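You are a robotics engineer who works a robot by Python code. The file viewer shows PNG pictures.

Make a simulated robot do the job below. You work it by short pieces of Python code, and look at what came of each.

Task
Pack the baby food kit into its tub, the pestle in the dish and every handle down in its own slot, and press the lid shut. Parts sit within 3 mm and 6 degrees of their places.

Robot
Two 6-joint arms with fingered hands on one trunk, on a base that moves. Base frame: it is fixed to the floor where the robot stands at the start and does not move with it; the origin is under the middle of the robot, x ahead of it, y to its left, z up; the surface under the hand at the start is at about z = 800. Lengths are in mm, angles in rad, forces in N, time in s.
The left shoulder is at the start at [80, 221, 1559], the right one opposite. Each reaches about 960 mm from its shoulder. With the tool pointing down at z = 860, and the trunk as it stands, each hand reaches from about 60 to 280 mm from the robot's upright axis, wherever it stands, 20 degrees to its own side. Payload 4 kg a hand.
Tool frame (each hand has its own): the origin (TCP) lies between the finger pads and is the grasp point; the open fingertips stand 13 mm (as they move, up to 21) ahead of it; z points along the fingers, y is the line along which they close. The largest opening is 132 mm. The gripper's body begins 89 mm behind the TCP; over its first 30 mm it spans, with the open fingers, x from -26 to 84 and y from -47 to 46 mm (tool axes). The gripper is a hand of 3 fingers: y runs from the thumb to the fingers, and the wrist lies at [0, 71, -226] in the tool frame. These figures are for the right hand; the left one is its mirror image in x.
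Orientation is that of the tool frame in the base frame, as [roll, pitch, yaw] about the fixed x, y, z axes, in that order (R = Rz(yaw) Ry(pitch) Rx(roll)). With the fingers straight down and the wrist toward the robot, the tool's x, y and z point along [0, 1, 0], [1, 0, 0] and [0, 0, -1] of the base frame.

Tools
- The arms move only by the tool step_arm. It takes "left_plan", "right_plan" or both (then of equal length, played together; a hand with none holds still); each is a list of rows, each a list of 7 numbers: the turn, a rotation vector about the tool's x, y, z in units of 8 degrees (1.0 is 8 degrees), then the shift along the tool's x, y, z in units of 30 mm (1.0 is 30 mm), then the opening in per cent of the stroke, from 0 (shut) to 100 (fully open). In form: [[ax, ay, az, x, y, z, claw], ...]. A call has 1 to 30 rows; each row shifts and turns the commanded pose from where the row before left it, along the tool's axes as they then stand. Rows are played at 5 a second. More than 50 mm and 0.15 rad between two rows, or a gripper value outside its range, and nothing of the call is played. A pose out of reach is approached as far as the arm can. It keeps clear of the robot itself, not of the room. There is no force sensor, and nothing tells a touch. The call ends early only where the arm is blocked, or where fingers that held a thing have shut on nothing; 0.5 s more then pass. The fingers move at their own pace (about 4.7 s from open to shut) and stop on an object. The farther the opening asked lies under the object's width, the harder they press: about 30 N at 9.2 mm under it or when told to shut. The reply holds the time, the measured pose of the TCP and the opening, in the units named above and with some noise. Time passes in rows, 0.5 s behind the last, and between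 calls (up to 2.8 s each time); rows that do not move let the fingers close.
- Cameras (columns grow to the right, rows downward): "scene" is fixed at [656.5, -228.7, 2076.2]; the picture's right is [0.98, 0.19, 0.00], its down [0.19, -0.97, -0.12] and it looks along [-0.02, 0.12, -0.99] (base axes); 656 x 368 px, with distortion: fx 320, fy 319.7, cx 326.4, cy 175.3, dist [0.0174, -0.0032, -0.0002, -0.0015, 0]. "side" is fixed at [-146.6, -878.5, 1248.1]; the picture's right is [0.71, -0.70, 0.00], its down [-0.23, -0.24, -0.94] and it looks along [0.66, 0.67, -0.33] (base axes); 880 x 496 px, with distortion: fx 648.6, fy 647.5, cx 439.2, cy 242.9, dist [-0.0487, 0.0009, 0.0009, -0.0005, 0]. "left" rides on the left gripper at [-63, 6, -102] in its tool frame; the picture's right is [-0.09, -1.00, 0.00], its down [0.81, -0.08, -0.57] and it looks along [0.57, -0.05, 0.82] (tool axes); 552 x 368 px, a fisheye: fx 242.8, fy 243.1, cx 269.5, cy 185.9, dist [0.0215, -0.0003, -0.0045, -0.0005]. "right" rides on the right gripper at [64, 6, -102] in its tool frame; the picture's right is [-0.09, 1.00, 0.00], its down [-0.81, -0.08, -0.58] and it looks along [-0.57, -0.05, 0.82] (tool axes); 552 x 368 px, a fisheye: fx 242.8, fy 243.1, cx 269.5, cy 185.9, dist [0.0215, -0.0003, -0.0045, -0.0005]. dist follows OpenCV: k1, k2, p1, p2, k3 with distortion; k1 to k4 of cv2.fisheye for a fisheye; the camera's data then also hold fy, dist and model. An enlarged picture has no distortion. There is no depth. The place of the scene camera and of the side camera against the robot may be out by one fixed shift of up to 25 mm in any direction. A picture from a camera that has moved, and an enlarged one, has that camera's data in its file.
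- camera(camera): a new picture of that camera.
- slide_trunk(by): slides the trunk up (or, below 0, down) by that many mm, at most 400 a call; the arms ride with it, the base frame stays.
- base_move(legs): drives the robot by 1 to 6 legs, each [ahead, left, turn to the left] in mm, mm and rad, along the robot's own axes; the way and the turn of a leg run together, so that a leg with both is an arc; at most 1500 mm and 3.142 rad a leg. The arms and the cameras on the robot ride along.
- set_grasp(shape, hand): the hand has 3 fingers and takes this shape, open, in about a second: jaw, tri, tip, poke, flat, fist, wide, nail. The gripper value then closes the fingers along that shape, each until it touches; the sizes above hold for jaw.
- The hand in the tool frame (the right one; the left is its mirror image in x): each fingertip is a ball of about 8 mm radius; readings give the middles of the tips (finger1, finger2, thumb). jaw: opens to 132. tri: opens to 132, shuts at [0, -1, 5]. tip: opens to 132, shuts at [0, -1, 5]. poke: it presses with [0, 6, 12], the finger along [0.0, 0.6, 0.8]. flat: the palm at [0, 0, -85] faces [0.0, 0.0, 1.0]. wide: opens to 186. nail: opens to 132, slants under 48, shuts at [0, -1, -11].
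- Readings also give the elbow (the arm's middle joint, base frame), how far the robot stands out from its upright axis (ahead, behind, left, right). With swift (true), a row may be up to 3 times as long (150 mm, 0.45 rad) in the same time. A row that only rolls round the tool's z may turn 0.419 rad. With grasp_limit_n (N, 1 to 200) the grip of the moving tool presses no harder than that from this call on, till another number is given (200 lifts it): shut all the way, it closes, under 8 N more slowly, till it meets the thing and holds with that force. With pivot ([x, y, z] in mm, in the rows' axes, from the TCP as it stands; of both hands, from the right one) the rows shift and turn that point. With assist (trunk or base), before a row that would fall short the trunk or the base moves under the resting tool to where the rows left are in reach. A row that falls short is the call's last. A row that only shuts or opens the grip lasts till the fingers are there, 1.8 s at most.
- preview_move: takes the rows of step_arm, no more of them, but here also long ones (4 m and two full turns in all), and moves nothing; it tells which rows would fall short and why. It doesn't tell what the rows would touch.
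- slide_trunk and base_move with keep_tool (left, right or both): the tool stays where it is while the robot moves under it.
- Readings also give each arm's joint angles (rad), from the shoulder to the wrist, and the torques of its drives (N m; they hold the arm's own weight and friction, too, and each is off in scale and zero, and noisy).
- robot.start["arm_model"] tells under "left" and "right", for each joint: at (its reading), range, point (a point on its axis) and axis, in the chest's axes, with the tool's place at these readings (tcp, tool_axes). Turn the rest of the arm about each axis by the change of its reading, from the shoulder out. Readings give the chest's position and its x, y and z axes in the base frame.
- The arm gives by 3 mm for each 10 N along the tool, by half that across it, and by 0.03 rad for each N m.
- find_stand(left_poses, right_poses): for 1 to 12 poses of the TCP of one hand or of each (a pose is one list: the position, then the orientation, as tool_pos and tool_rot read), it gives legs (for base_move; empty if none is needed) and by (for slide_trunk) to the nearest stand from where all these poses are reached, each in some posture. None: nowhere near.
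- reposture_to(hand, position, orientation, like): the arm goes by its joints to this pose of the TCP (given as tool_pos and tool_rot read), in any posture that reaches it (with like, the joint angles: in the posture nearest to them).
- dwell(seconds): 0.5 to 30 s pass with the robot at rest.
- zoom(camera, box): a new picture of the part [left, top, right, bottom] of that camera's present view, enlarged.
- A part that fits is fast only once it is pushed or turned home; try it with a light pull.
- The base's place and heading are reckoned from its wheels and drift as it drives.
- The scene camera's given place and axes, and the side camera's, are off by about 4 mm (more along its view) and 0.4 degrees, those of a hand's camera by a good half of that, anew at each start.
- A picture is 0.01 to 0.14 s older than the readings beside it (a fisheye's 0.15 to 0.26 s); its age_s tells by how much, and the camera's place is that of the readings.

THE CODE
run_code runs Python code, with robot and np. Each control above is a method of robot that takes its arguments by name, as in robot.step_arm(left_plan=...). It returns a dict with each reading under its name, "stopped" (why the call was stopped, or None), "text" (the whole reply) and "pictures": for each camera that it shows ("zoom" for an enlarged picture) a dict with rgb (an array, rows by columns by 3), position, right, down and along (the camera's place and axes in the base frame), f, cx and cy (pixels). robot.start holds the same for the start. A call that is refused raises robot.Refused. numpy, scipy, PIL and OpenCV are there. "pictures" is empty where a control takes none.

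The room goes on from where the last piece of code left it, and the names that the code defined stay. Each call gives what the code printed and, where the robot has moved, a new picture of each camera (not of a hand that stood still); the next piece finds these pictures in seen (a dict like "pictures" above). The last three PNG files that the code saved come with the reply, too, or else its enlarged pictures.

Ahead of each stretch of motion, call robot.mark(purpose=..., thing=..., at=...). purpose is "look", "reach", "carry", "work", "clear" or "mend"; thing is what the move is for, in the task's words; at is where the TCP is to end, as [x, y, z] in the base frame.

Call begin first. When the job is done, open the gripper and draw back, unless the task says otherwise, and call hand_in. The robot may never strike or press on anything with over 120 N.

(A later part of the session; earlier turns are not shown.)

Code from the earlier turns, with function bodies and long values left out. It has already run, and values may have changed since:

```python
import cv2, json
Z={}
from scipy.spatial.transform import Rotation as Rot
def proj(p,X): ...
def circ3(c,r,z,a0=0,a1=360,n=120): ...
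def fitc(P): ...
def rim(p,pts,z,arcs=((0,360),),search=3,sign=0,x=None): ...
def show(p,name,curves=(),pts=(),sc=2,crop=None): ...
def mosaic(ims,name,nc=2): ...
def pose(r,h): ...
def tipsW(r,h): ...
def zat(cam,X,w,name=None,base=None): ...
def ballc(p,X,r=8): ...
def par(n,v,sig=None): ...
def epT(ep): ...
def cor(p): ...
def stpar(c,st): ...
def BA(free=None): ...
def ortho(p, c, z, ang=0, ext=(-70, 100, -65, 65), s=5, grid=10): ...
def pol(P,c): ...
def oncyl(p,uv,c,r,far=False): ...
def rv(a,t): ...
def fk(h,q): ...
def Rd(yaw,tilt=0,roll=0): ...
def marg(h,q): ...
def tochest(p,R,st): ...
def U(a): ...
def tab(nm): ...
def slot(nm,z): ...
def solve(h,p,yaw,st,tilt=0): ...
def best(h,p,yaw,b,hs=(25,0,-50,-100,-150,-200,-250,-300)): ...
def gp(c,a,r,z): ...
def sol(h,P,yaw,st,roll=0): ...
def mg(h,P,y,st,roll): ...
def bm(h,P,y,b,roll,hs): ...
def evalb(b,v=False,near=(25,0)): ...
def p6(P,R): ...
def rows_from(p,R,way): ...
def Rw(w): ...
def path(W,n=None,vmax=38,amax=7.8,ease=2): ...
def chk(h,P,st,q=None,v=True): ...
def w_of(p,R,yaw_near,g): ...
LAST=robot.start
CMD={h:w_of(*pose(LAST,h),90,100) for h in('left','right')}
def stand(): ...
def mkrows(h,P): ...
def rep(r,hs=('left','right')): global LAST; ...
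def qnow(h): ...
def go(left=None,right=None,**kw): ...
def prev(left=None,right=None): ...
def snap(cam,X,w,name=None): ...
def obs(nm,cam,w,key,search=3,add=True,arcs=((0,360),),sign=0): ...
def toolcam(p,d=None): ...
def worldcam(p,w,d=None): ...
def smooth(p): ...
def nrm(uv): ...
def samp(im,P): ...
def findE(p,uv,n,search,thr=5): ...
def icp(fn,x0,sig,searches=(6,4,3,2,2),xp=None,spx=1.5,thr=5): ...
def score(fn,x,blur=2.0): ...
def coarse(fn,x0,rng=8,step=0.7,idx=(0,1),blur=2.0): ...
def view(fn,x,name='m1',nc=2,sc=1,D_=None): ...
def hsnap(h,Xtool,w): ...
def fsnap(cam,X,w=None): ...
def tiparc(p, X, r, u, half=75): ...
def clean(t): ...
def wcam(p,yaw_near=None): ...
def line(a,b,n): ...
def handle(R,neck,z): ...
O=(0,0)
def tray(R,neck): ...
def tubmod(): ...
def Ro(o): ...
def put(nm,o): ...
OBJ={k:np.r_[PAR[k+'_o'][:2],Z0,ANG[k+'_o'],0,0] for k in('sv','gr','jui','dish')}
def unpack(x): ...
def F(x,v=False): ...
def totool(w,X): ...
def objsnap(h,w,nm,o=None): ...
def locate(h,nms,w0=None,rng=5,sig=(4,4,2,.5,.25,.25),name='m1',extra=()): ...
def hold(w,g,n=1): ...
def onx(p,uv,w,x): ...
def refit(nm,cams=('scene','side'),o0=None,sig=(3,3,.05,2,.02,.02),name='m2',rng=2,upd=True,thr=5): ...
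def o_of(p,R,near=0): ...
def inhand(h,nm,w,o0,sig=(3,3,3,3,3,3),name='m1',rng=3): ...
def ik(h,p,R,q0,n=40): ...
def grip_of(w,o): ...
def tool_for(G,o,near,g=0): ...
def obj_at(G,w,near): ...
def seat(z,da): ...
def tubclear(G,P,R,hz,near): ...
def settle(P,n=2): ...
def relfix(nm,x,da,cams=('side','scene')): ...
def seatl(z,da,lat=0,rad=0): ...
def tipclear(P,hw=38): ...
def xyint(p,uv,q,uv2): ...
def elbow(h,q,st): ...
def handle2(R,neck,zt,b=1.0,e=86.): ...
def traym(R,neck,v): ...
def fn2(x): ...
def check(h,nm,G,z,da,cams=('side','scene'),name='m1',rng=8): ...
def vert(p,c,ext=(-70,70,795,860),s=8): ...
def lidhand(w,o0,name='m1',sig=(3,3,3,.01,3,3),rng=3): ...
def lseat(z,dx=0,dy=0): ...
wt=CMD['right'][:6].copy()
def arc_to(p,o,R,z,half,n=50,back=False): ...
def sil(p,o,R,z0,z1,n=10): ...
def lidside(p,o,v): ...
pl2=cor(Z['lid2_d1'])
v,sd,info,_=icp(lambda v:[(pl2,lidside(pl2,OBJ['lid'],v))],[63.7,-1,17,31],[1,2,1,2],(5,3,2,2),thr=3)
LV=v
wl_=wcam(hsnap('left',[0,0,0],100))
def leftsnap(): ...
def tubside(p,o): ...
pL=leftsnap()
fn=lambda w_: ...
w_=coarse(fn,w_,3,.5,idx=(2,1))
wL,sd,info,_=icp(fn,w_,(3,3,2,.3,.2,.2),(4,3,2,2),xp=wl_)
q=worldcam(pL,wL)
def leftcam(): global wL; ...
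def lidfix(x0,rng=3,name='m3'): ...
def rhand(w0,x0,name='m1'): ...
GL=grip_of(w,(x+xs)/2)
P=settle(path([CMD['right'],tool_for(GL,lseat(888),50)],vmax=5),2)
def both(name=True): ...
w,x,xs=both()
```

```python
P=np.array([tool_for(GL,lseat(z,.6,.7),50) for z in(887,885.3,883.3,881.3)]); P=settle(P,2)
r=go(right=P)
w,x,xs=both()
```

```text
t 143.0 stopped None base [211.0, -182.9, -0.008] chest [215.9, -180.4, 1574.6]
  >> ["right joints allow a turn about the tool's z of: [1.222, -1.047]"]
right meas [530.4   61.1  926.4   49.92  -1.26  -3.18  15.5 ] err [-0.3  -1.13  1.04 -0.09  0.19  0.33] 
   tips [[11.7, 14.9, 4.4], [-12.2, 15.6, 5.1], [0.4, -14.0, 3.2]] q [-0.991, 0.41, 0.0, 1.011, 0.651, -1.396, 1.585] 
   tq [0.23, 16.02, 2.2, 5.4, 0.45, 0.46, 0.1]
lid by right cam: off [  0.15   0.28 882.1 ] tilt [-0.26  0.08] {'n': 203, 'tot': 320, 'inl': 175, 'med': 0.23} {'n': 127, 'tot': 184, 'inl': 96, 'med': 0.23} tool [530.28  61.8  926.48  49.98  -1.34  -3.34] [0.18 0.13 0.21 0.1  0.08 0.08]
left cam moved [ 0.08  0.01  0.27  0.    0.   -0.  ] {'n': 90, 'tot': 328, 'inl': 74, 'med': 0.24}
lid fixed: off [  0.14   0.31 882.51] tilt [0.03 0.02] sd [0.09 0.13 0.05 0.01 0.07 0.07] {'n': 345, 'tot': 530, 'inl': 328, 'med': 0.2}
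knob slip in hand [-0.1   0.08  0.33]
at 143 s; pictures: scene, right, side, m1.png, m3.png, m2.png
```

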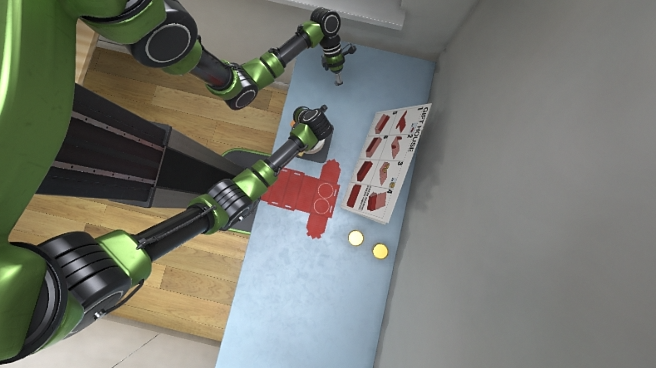

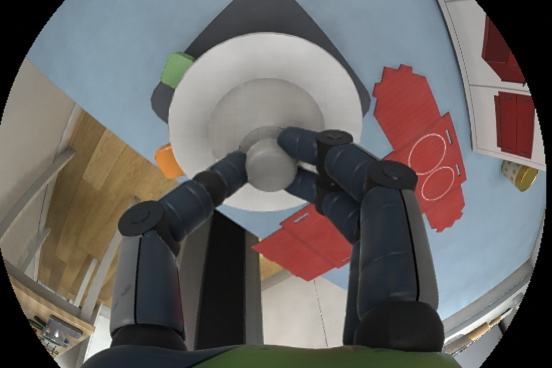

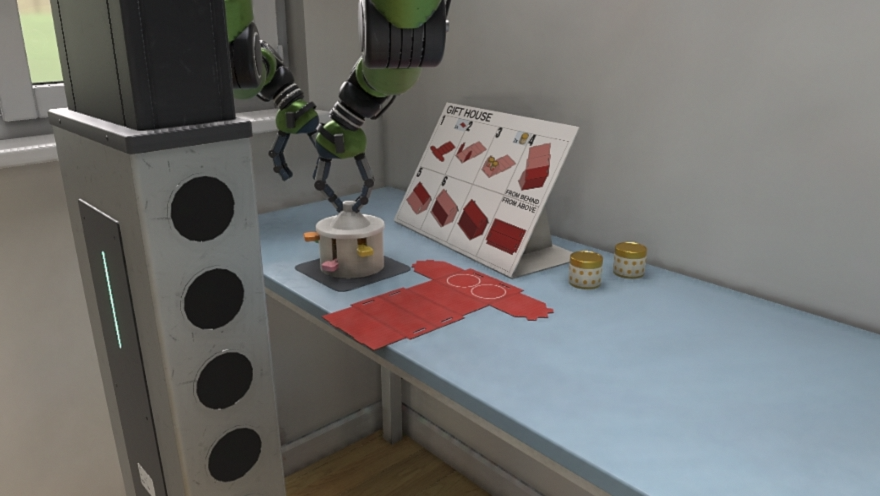

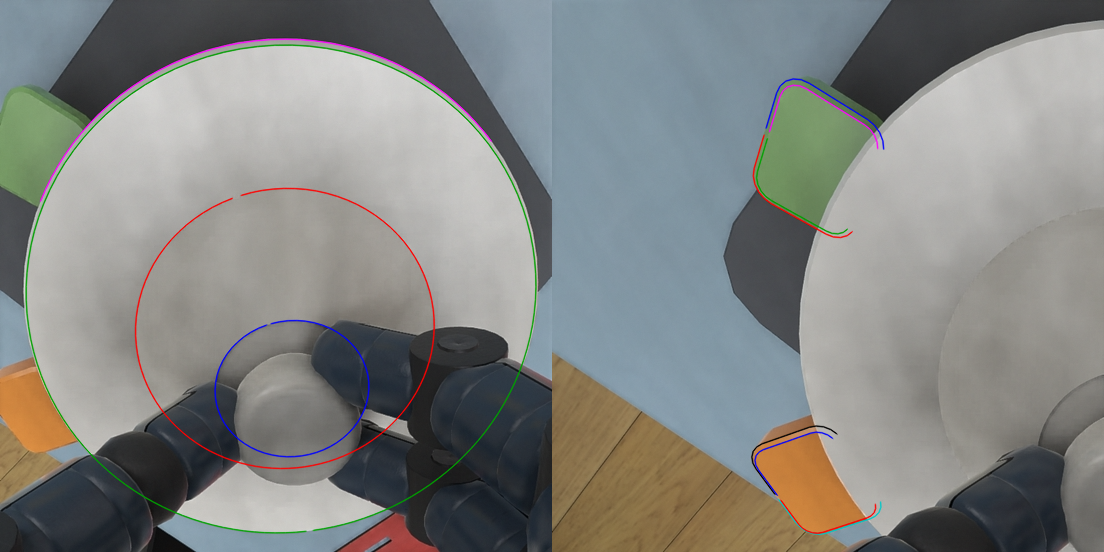

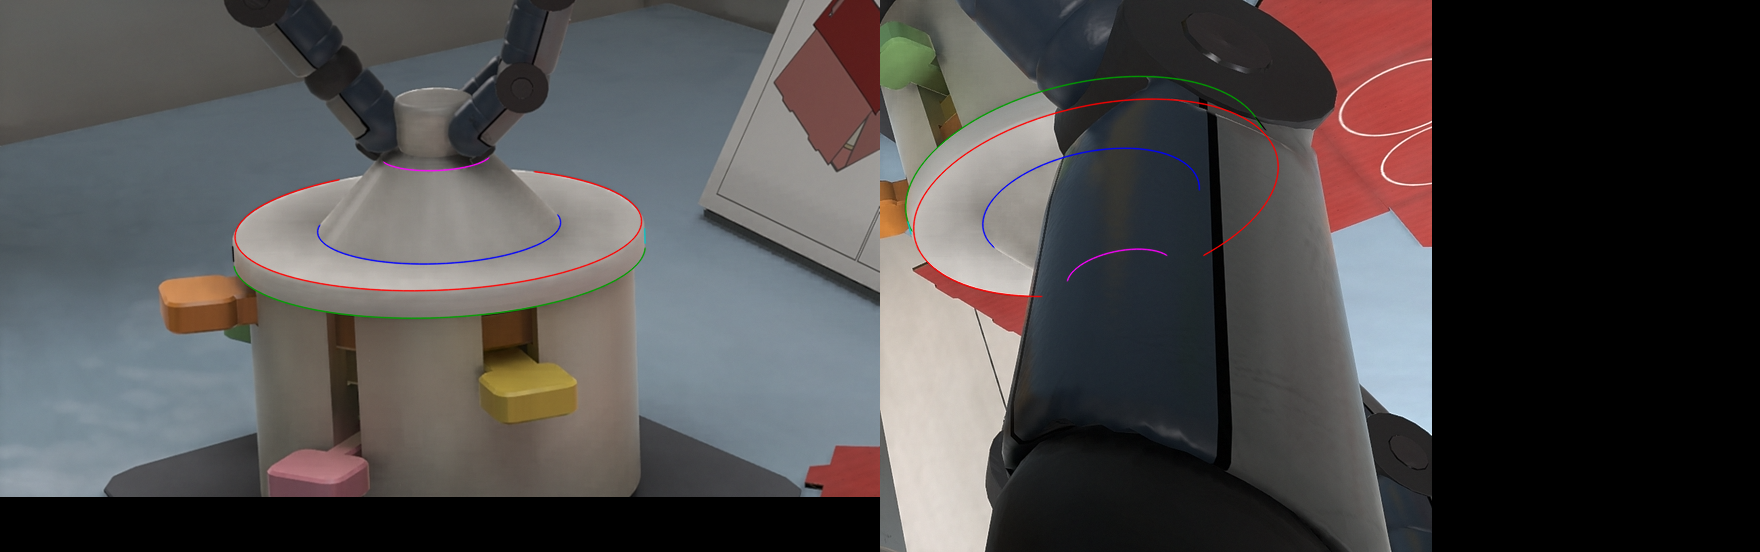

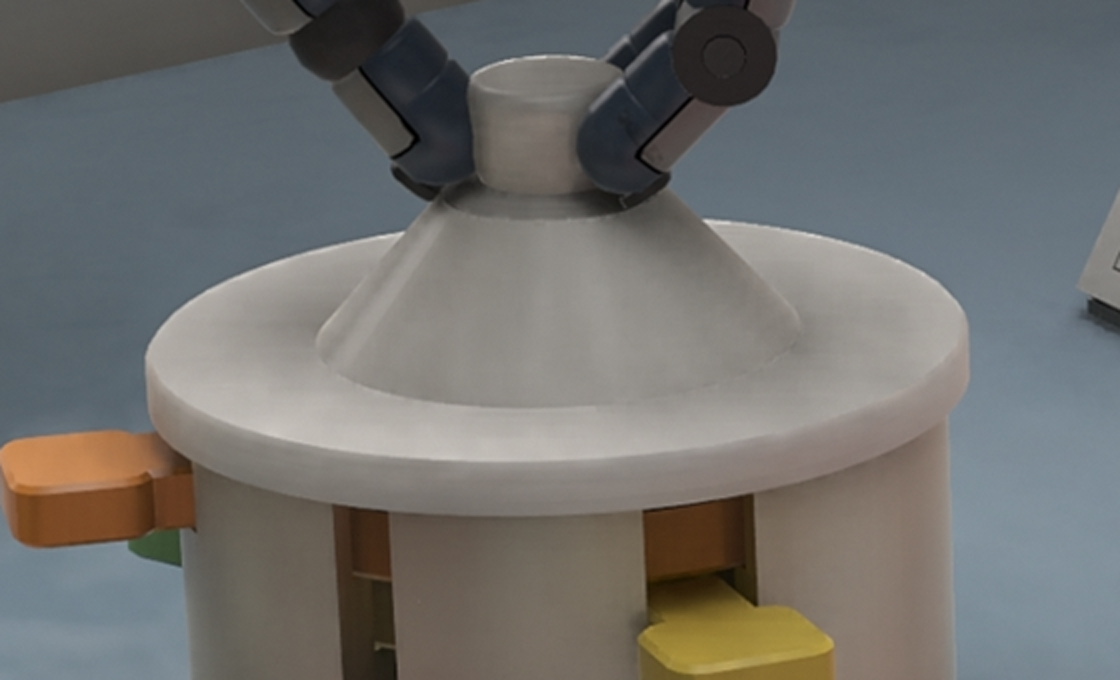

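```python
import inspect
print(CMD)
print(tool_for(GL,lseat(881.3,.6,.7),50))
w,x,xs=both()
```

```text
{'left': array([580., 290., 940., 215.,   0.,  -0.,  38.]), 'right': array([530.7 ,  62.23, 925.36,  50.01,  -1.46,  -3.51,   0.  ])}
[530.7   62.23 925.36  50.01  -1.46  -3.51   0.  ]
lid by right cam: off [  0.15   0.28 882.1 ] tilt [-0.26  0.09] {'n': 206, 'tot': 320, 'inl': 176, 'med': 0.23} {'n': 128, 'tot': 184, 'inl': 97, 'med': 0.22} tool [530.28  61.8  926.48  49.98  -1.34  -3.34] [0.18 0.13 0.21 0.1  0.08 0.08]
left cam moved [ 0.06 -0.    0.23  0.01  0.01 -0.  ] {'n': 95, 'tot': 328, 'inl': 79, 'med': 0.25}
lid fixed: off [  0.15   0.32 882.51] tilt [0.03 0.02] sd [0.09 0.13 0.05 0.01 0.07 0.07] {'n': 342, 'tot': 530, 'inl': 327, 'med': 0.19}
knob slip in hand [-0.1   0.08  0.33]
at 143 s; pictures: m1.png, m3.png, m2.png
```

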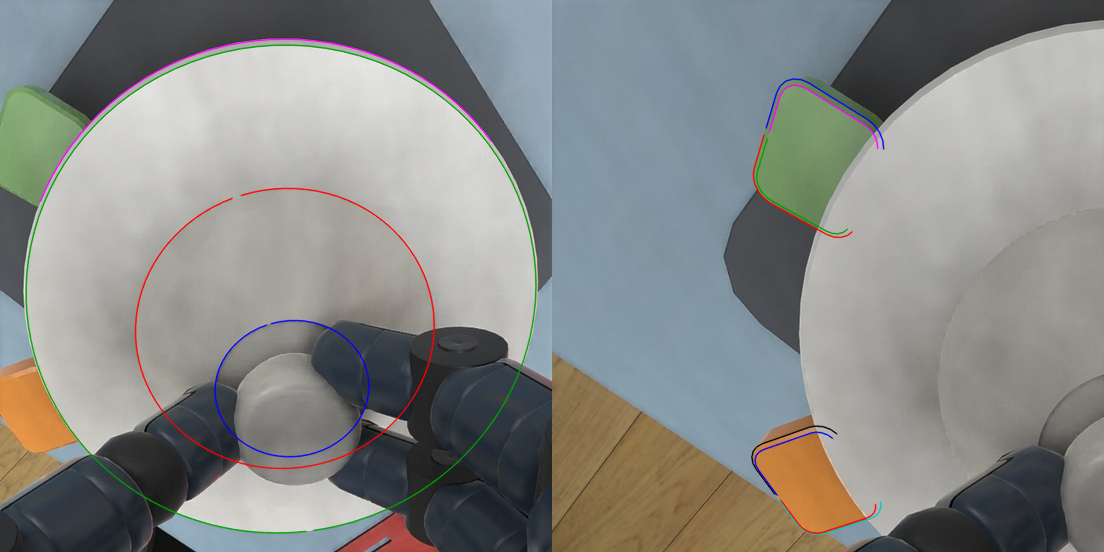

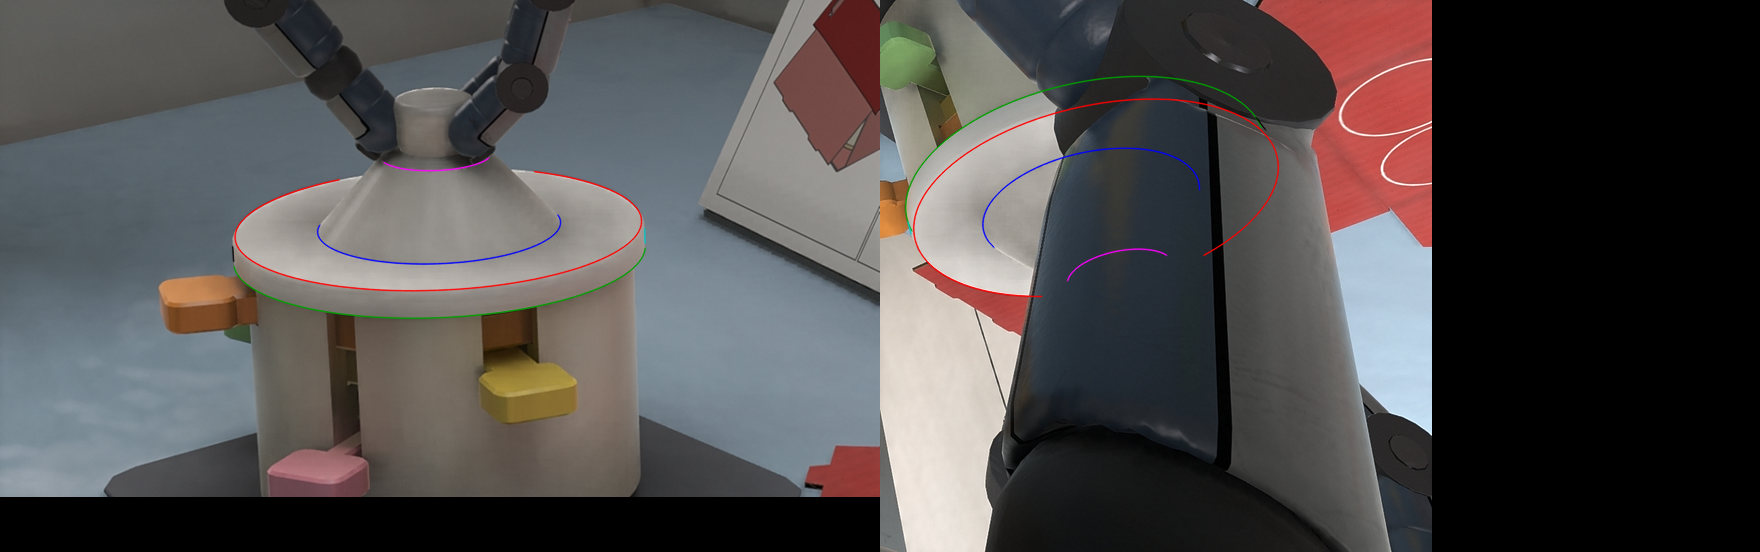

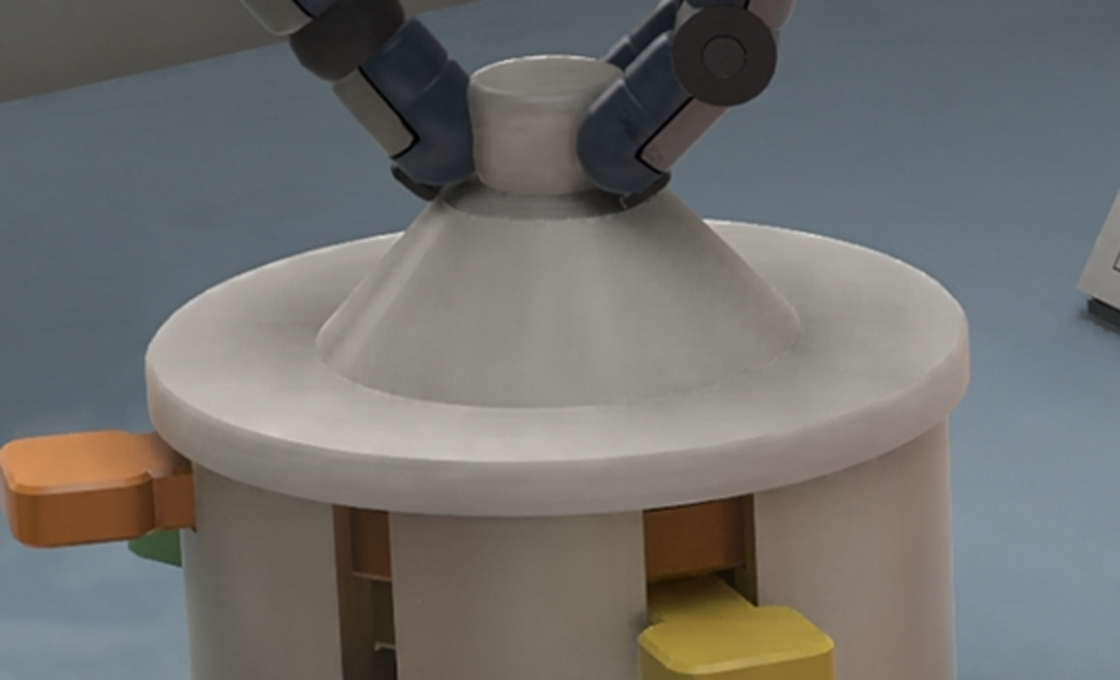

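```python
Z=[879.5,877.5,875.5,873.5,872,871,871]
P=np.array([tool_for(GL,lseat(z,.6,.7),50) for z in Z])
robot.mark(purpose='work',thing='lid',at=[float(v) for v in P[-1][:3]])
r=go(right=P)
w,x,xs=both()
```

```text
t 144.5 stopped None base [210.9, -183.0, -0.008] chest [212.6, -181.5, 1574.8]
  >> ["right joints allow a turn about the tool's z of: [1.222, -0.873]"]
right meas [530.7   61.6  926.6   49.92  -1.26  -3.3   16.6 ] err [ 0.   -0.63 11.54 -0.09  0.19  0.21] 
   tips [[11.7, 14.9, 4.4], [-12.2, 15.6, 5.1], [0.2, -14.7, 3.6]] q [-0.991, 0.421, 0.0, 0.984, 0.651, -1.388, 1.58] 
   tq [-0.3, 8.8, 2.7, 1.56, -0.36, 2.02, -0.46]
lid by right cam: off [  1.54  -0.25 882.81] tilt [-0.2  0. ] {'n': 205, 'tot': 320, 'inl': 174, 'med': 0.26} {'n': 109, 'tot': 184, 'inl': 75, 'med': 0.37} tool [531.94  61.18 926.8   49.84  -1.42  -3.36] [0.21 0.14 0.26 0.1  0.08 0.08]
left cam moved [-0.47 -0.73  0.61  0.    0.01  0.  ] {'n': 97, 'tot': 328, 'inl': 81, 'med': 0.22}
lid fixed: off [ -0.02   0.04 881.35] tilt [ 0.06 -0.01] sd [0.09 0.12 0.05 0.01 0.07 0.07] {'n': 340, 'tot': 530, 'inl': 324, 'med': 0.19}
knob slip in hand [-0.14 -0.17 -0.09]
at 145 s; pictures: scene, side, m1.png, m3.png, m2.png
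```

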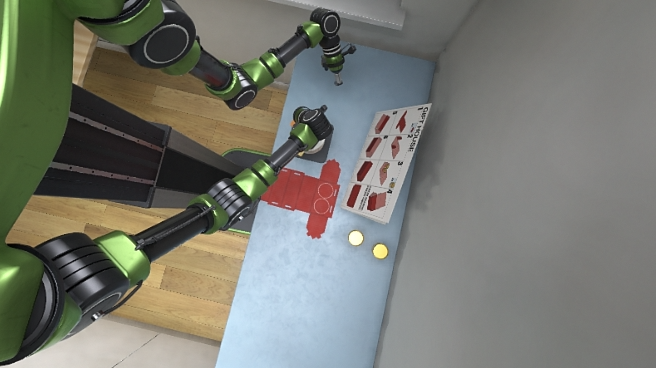

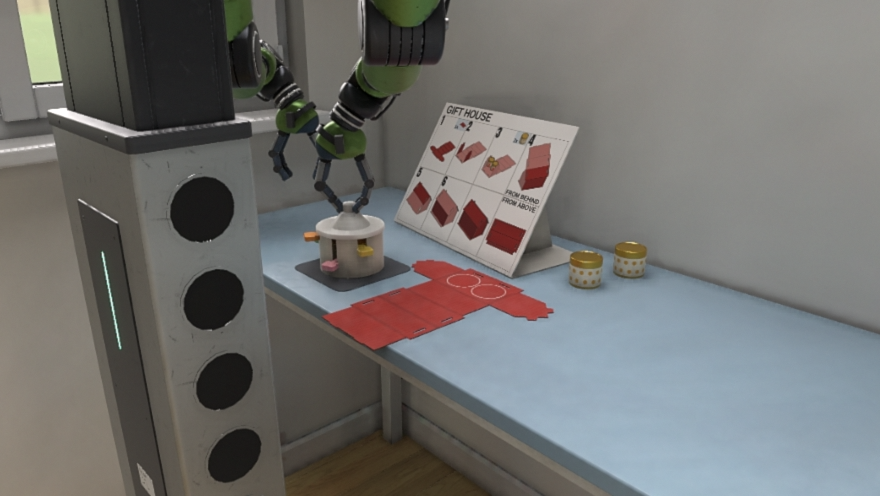

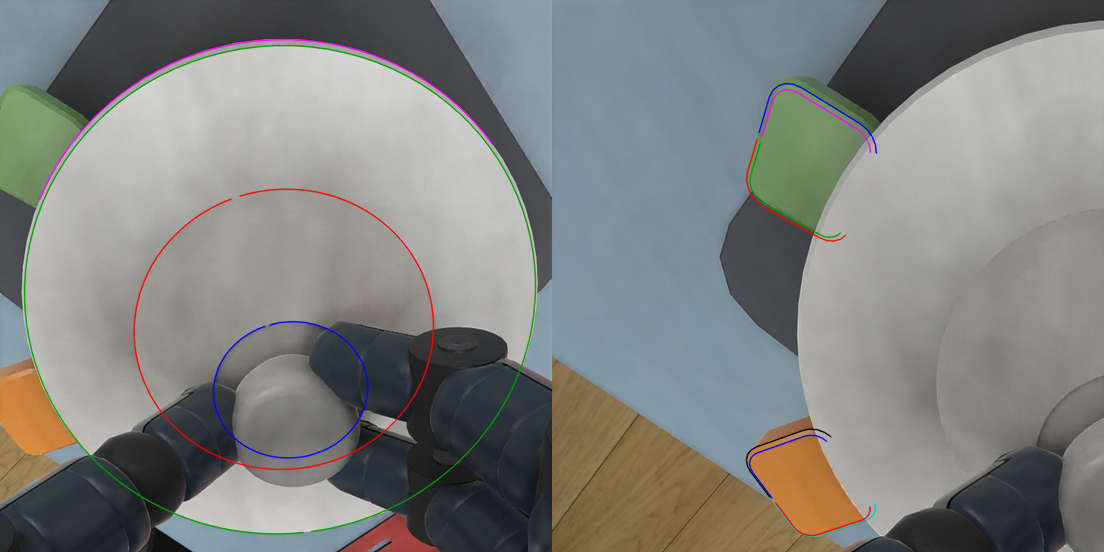

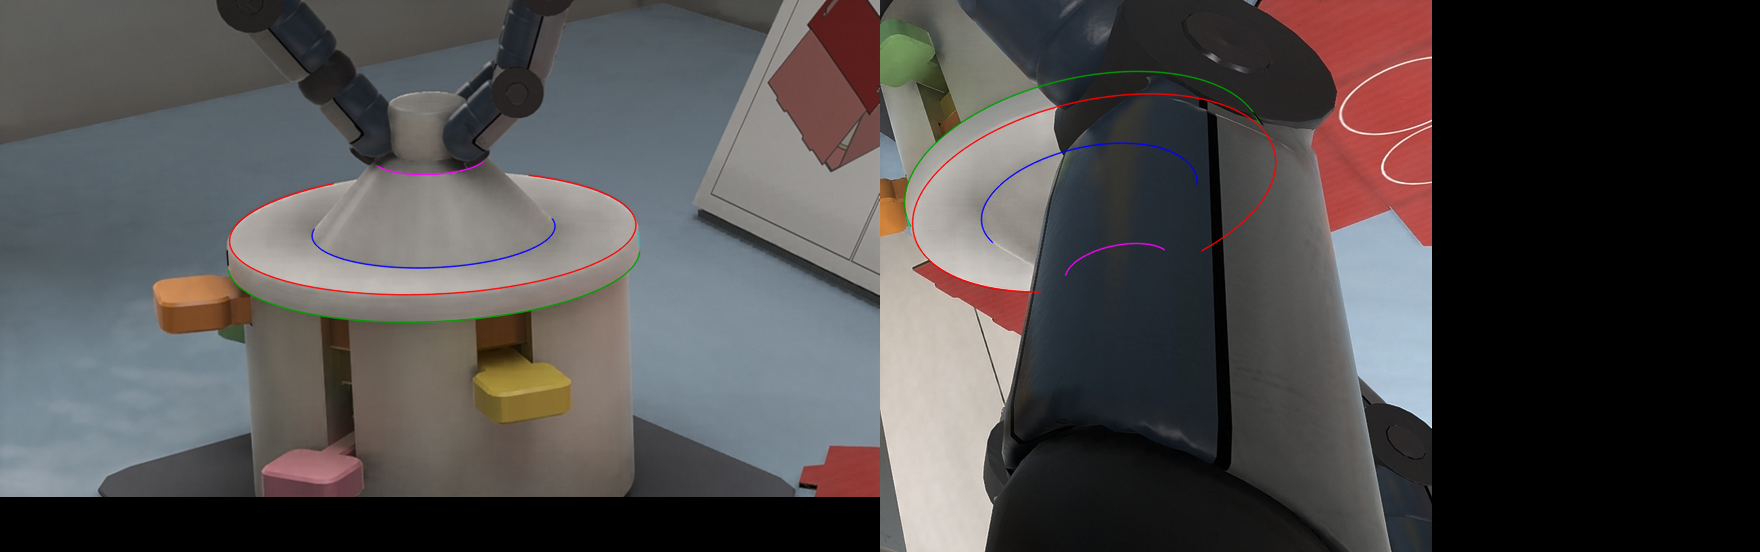

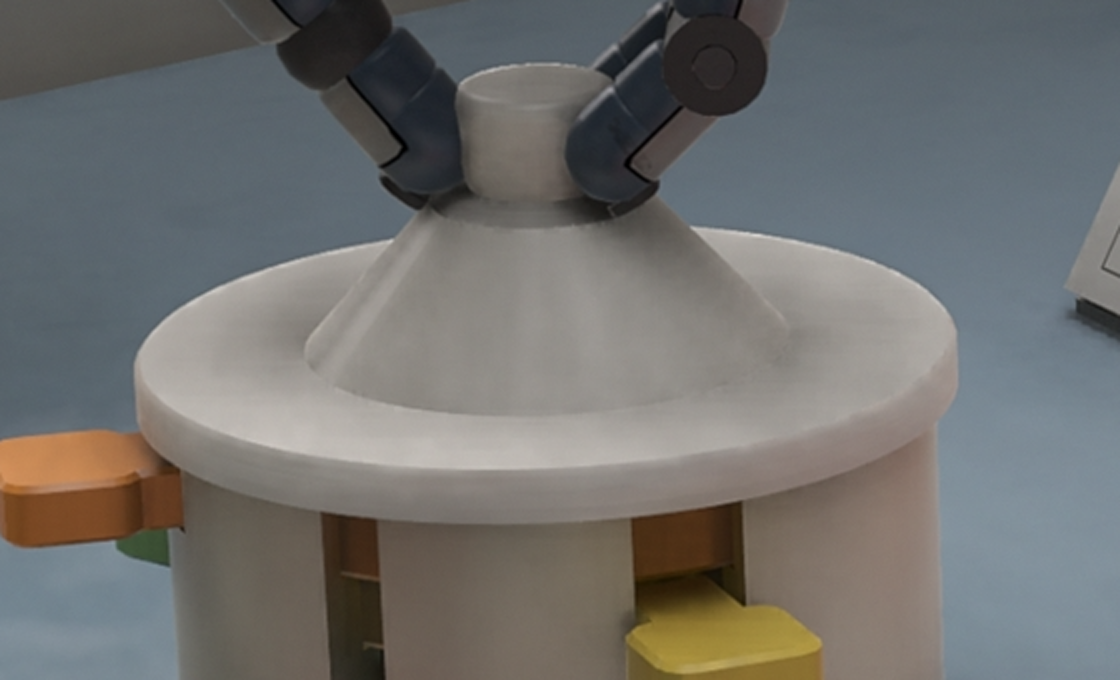

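```python
def JAC(q,h='right'):
    m=robot.start['arm_model'][h]
    pts=np.array(m['point'],float); ax=np.array(m['axis'],float); tcp=np.array(m['tcp'],float)
    for i in range(7):
        if np.linalg.norm(ax[i])<.5: continue
        R=Rot.from_rotvec(ax[i]*(q[i]-m['at'][i])).as_matrix()
        for j in range(i+1,7):
            pts[j]=pts[i]+R@(pts[j]-pts[i]); ax[j]=R@ax[j]
        tcp=pts[i]+R@(tcp-pts[i])
    return np.array([np.cross(ax[i],tcp-pts[i])/1000 for i in range(7)]),ax
J,ax=JAC(LAST['right_joint angles']); print(J, LAST['chest axes'])
print(LAST['right_joint torques'])
```

```text
[[ 0.47 -0.24  0.  ]
 [ 0.35  0.54  0.52]
 [-0.    0.    0.  ]
 [ 0.18  0.27  0.33]
 [-0.18  0.13  0.06]
 [ 0.14  0.17 -0.  ]
 [-0.06 -0.07  0.  ]] [[1.0, -0.0046, 0.0001], [0.0046, 1.0, -0.0001], [-0.0001, 0.0001, 1.0]]
[-0.3, 8.8, 2.7, 1.56, -0.36, 2.02, -0.46]
at 145 s; pictures: none, as the robot has not moved
```

```python
Z=[869,867,865,863.5,863]
P=np.array([tool_for(GL,lseat(z,.6,.7),50) for z in Z])
robot.mark(purpose='work',thing='lid',at=[530.7,62.2,924.5])
r=go(right=P)
w,x,xs=both()
```

```text
t 145.6 stopped None base [210.9, -183.0, -0.008] chest [211.0, -185.7, 1573.9]
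  >> ["right joints allow a turn about the tool's z of: [1.222, -0.698]"]
right meas [530.4   61.9  926.3   49.87  -1.32  -3.59  17.3 ] err [-0.3  -0.33 19.24 -0.14  0.14 -0.08] 
   tips [[11.7, 14.9, 4.4], [-12.3, 15.4, 4.7], [-0.2, -14.0, 2.8]] q [-0.993, 0.429, 0.0, 0.97, 0.648, -1.379, 1.578] 
   tq [0.04, 4.52, 2.2, -2.63, -1.18, 3.53, -1.12]
lid by right cam: off [ -0.02  -0.1  880.8 ] tilt [-0.26  0.06] {'n': 209, 'tot': 320, 'inl': 175, 'med': 0.29} {'n': 133, 'tot': 184, 'inl': 104, 'med': 0.27} tool [529.93  61.64 924.63  49.88  -1.15  -3.64] [0.17 0.13 0.21 0.1  0.08 0.08]
left cam moved [-1.36 -1.47  1.47 -0.    0.01  0.01] {'n': 95, 'tot': 328, 'inl': 82, 'med': 0.26}
lid fixed: off [  0.77   1.24 880.85] tilt [ 0.07 -0.  ] sd [0.14 0.18 0.07 0.01 0.07 0.07] {'n': 302, 'tot': 530, 'inl': 269, 'med': 0.15}
knob slip in hand [-0.3   0.16 -0.21]
at 146 s; pictures: scene, side, m1.png, m3.png, m2.png
```

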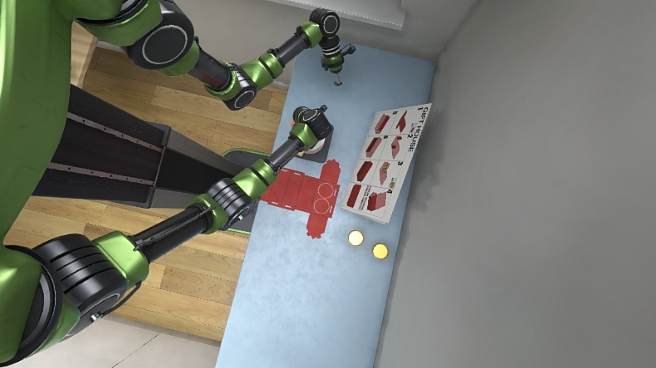

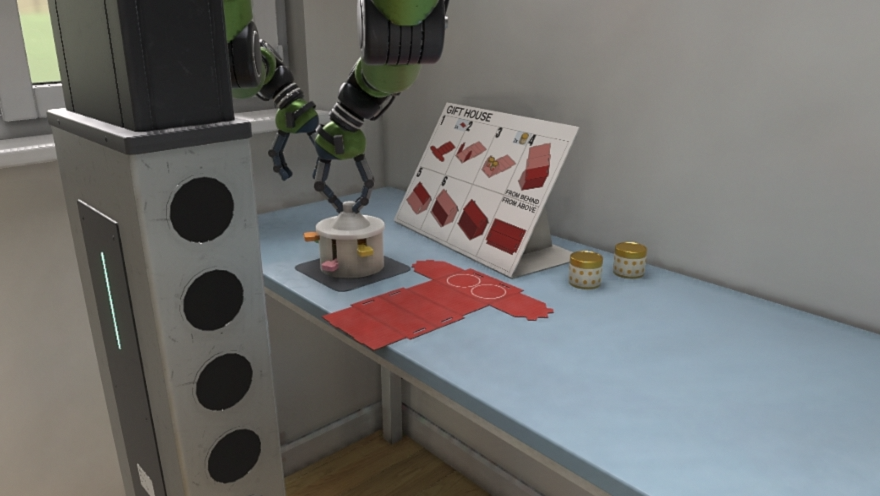

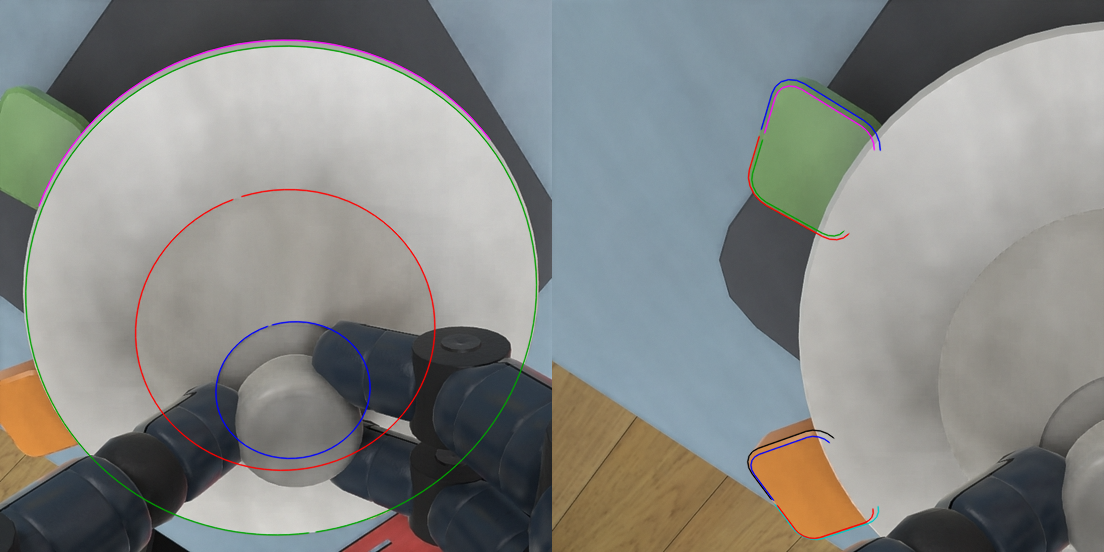

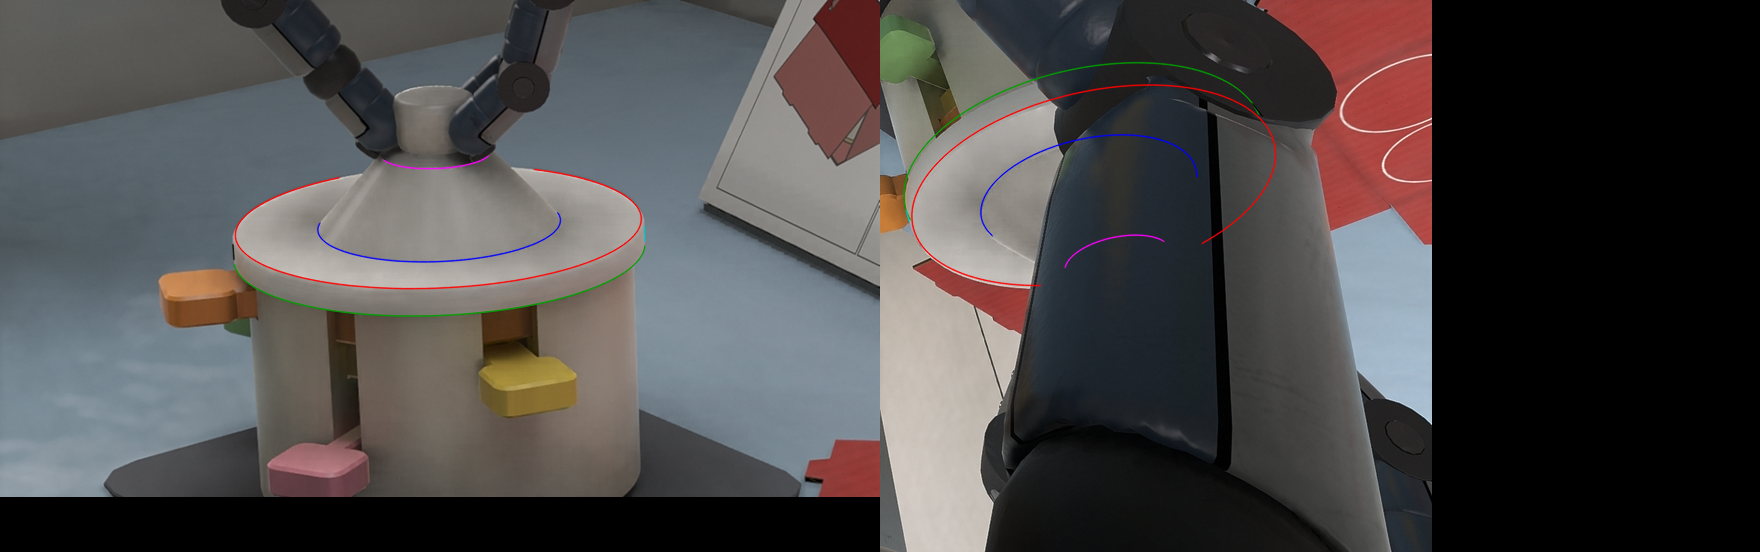

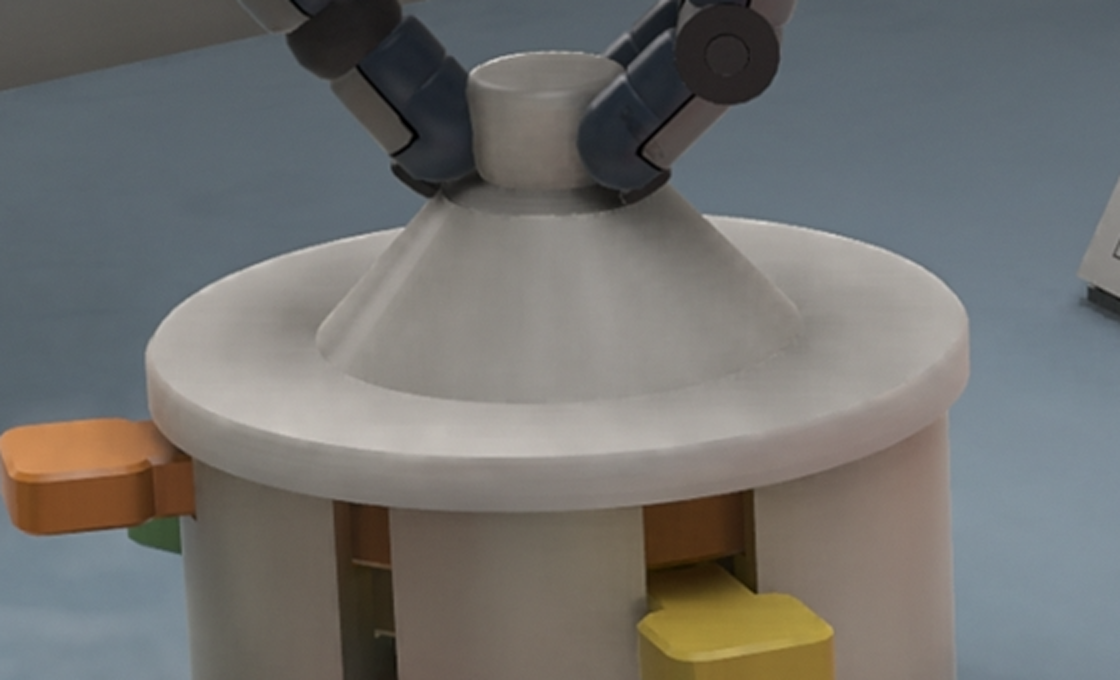

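```python
BOX=[285,195,445,285]
def sz(): return robot.zoom(camera='side',box=BOX)['pictures']['zoom']
A0=sz()
Z=[868,874,879,882,884,885.5,886.5,886.5,886.5]
P=np.array([tool_for(GL,lseat(z,.6,.7),50) for z in Z])
robot.mark(purpose='work',thing='lid',at=[float(v) for v in P[-1][:3]])
r=go(right=P)
A1=sz()
from PIL import Image
Image.fromarray(np.vstack([A0['rgb'],A1['rgb']])).save('pull.png')
d=np.abs(A0['rgb'].astype(int)-A1['rgb'].astype(int)); Image.fromarray(np.clip(d*4,0,255).astype(np.uint8)).save('pulld.png')
print(A0['rgb'].shape)
```

```text
t 147.5 stopped None base [211.0, -182.9, -0.008] chest [216.2, -180.8, 1574.6]
  >> ["right joints allow a turn about the tool's z of: [1.222, -1.047]"]
right meas [531.2   62.3  929.9   49.87  -1.38  -3.13  15.8 ] err [ 0.5   0.07 -0.66 -0.14  0.08  0.38] 
   tips [[11.7, 15.6, 5.3], [-11.9, 14.5, 5.6], [-0.2, -14.0, 2.8]] q [-0.99, 0.407, 0.0, 1.023, 0.651, -1.405, 1.59] 
   tq [0.31, 19.97, 2.51, 8.26, 1.21, 0.27, 0.17]
(497, 880, 3)
at 148 s; pictures: scene, right, side, pull.png, pulld.png
```

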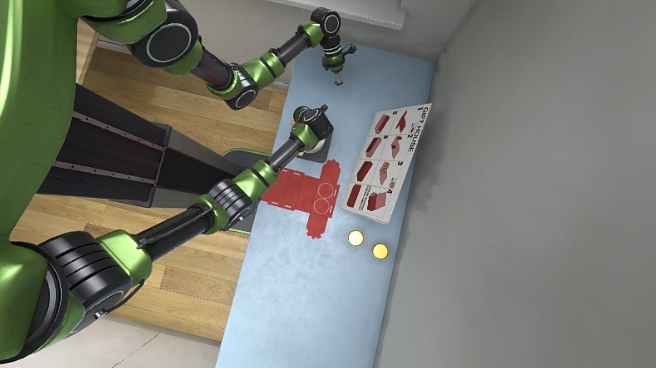

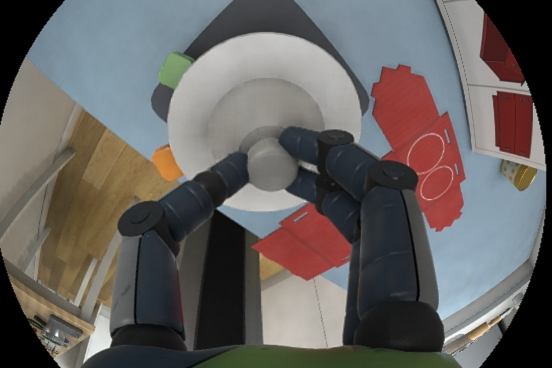

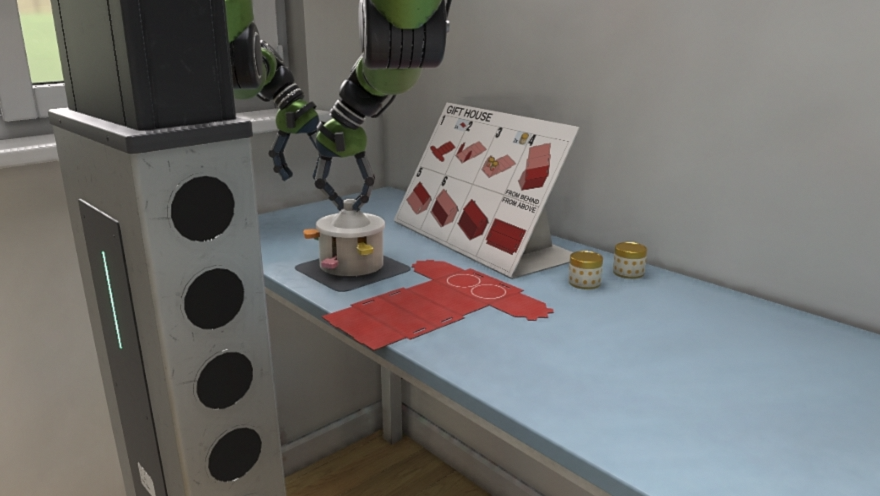

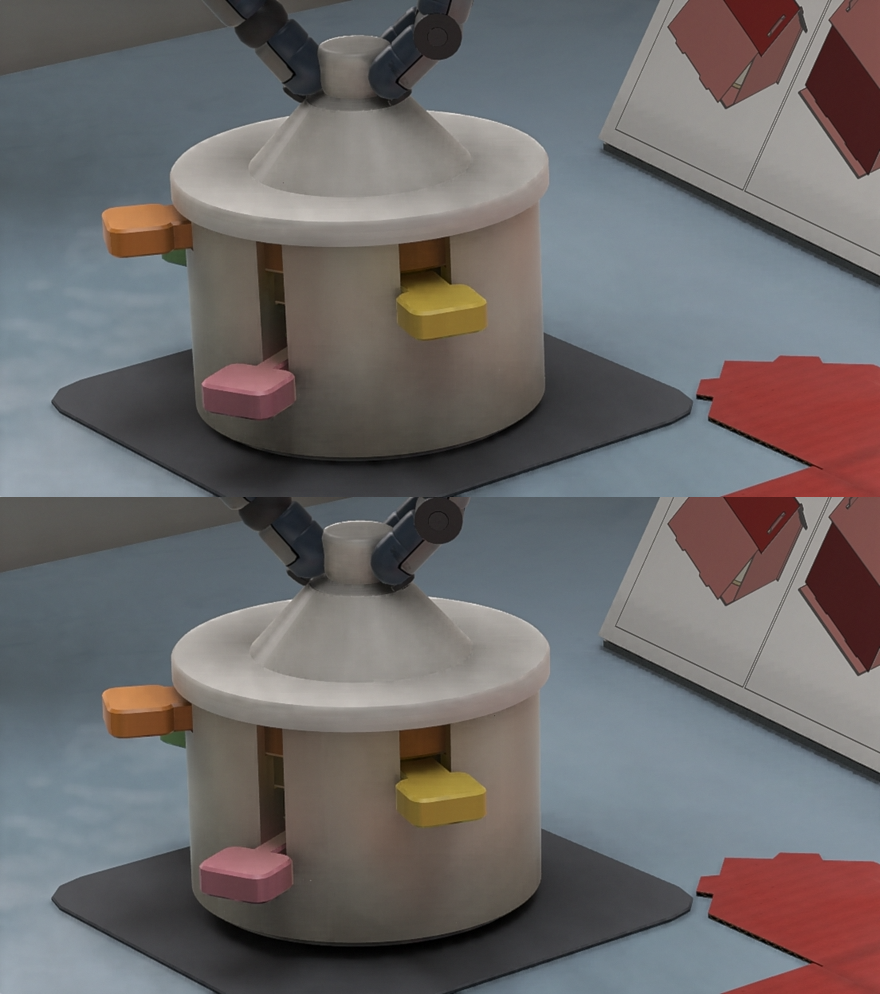

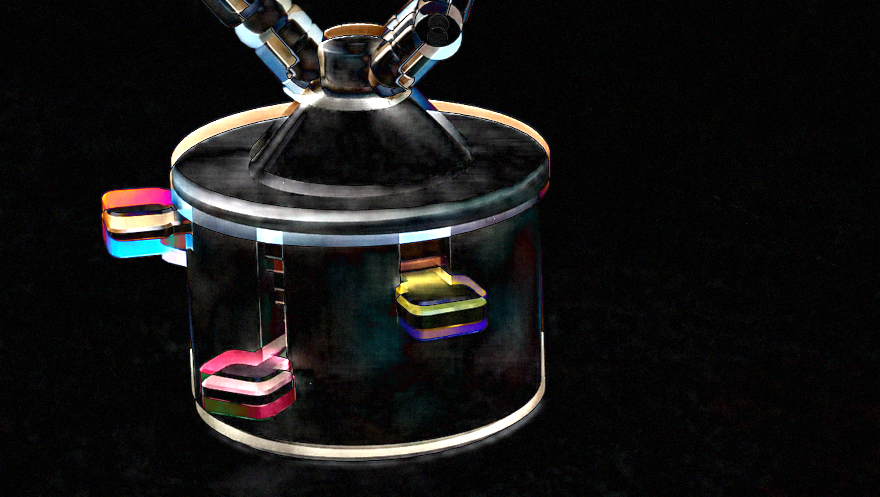

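```python
Z=[885,883,881.5,880.3,879.8]
P=np.array([tool_for(GL,lseat(z,.6,.7),50) for z in Z])
robot.mark(purpose='work',thing='lid',at=[float(v) for v in P[-1][:3]])
r=go(right=P)
A2=sz()
d=np.abs(A0['rgb'].astype(int)-A2['rgb'].astype(int))
Image.fromarray(np.vstack([A2['rgb'],np.clip(d*4,0,255).astype(np.uint8)])).save('pull.png')
w0=tool_for(GL,lseat(880.8,.6,.7),50); 
wa=w0.copy(); wa[6]=32
W=[wa, np.r_[wa[:2],wa[2]+25,wa[3:6],32], [522,35,985,48,0,0,36],[505,-60,1000,42,0,0,38],[495,-130,1000,36,0,0,38]]
PR=np.vstack([hold(w0,32,1),hold(w0,32,1),path(W,vmax=32)])
print(PR); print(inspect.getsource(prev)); print(chk('right',PR,stand(),qnow('right'))); prev(right=PR)
```

```text
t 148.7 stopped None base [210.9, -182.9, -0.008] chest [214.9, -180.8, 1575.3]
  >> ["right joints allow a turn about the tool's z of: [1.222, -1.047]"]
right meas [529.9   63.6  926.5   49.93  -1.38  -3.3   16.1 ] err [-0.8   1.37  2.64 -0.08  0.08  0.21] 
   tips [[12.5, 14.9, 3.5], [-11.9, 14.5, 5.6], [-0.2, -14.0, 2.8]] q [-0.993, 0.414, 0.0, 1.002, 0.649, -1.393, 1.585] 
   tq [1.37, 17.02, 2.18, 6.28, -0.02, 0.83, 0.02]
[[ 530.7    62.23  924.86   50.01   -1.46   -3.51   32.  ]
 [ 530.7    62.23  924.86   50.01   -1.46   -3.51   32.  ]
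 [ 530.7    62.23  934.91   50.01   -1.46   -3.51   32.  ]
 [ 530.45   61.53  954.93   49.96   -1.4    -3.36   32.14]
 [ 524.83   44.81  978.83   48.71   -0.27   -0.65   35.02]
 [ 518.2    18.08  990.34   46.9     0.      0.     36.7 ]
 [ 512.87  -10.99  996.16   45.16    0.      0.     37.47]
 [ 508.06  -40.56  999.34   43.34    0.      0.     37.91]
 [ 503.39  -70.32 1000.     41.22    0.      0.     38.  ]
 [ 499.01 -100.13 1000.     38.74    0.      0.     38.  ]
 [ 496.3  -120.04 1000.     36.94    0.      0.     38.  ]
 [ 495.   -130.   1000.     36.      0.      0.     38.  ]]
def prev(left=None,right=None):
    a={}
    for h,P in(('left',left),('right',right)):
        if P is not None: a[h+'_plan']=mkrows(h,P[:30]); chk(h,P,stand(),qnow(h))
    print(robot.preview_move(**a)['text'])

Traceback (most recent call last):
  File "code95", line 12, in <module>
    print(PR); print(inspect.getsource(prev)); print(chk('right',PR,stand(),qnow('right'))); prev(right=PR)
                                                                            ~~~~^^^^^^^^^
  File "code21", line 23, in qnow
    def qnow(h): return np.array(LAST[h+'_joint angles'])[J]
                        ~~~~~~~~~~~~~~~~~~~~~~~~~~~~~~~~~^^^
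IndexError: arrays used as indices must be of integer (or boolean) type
at 149 s; pictures: scene, right, side, pull.png
```

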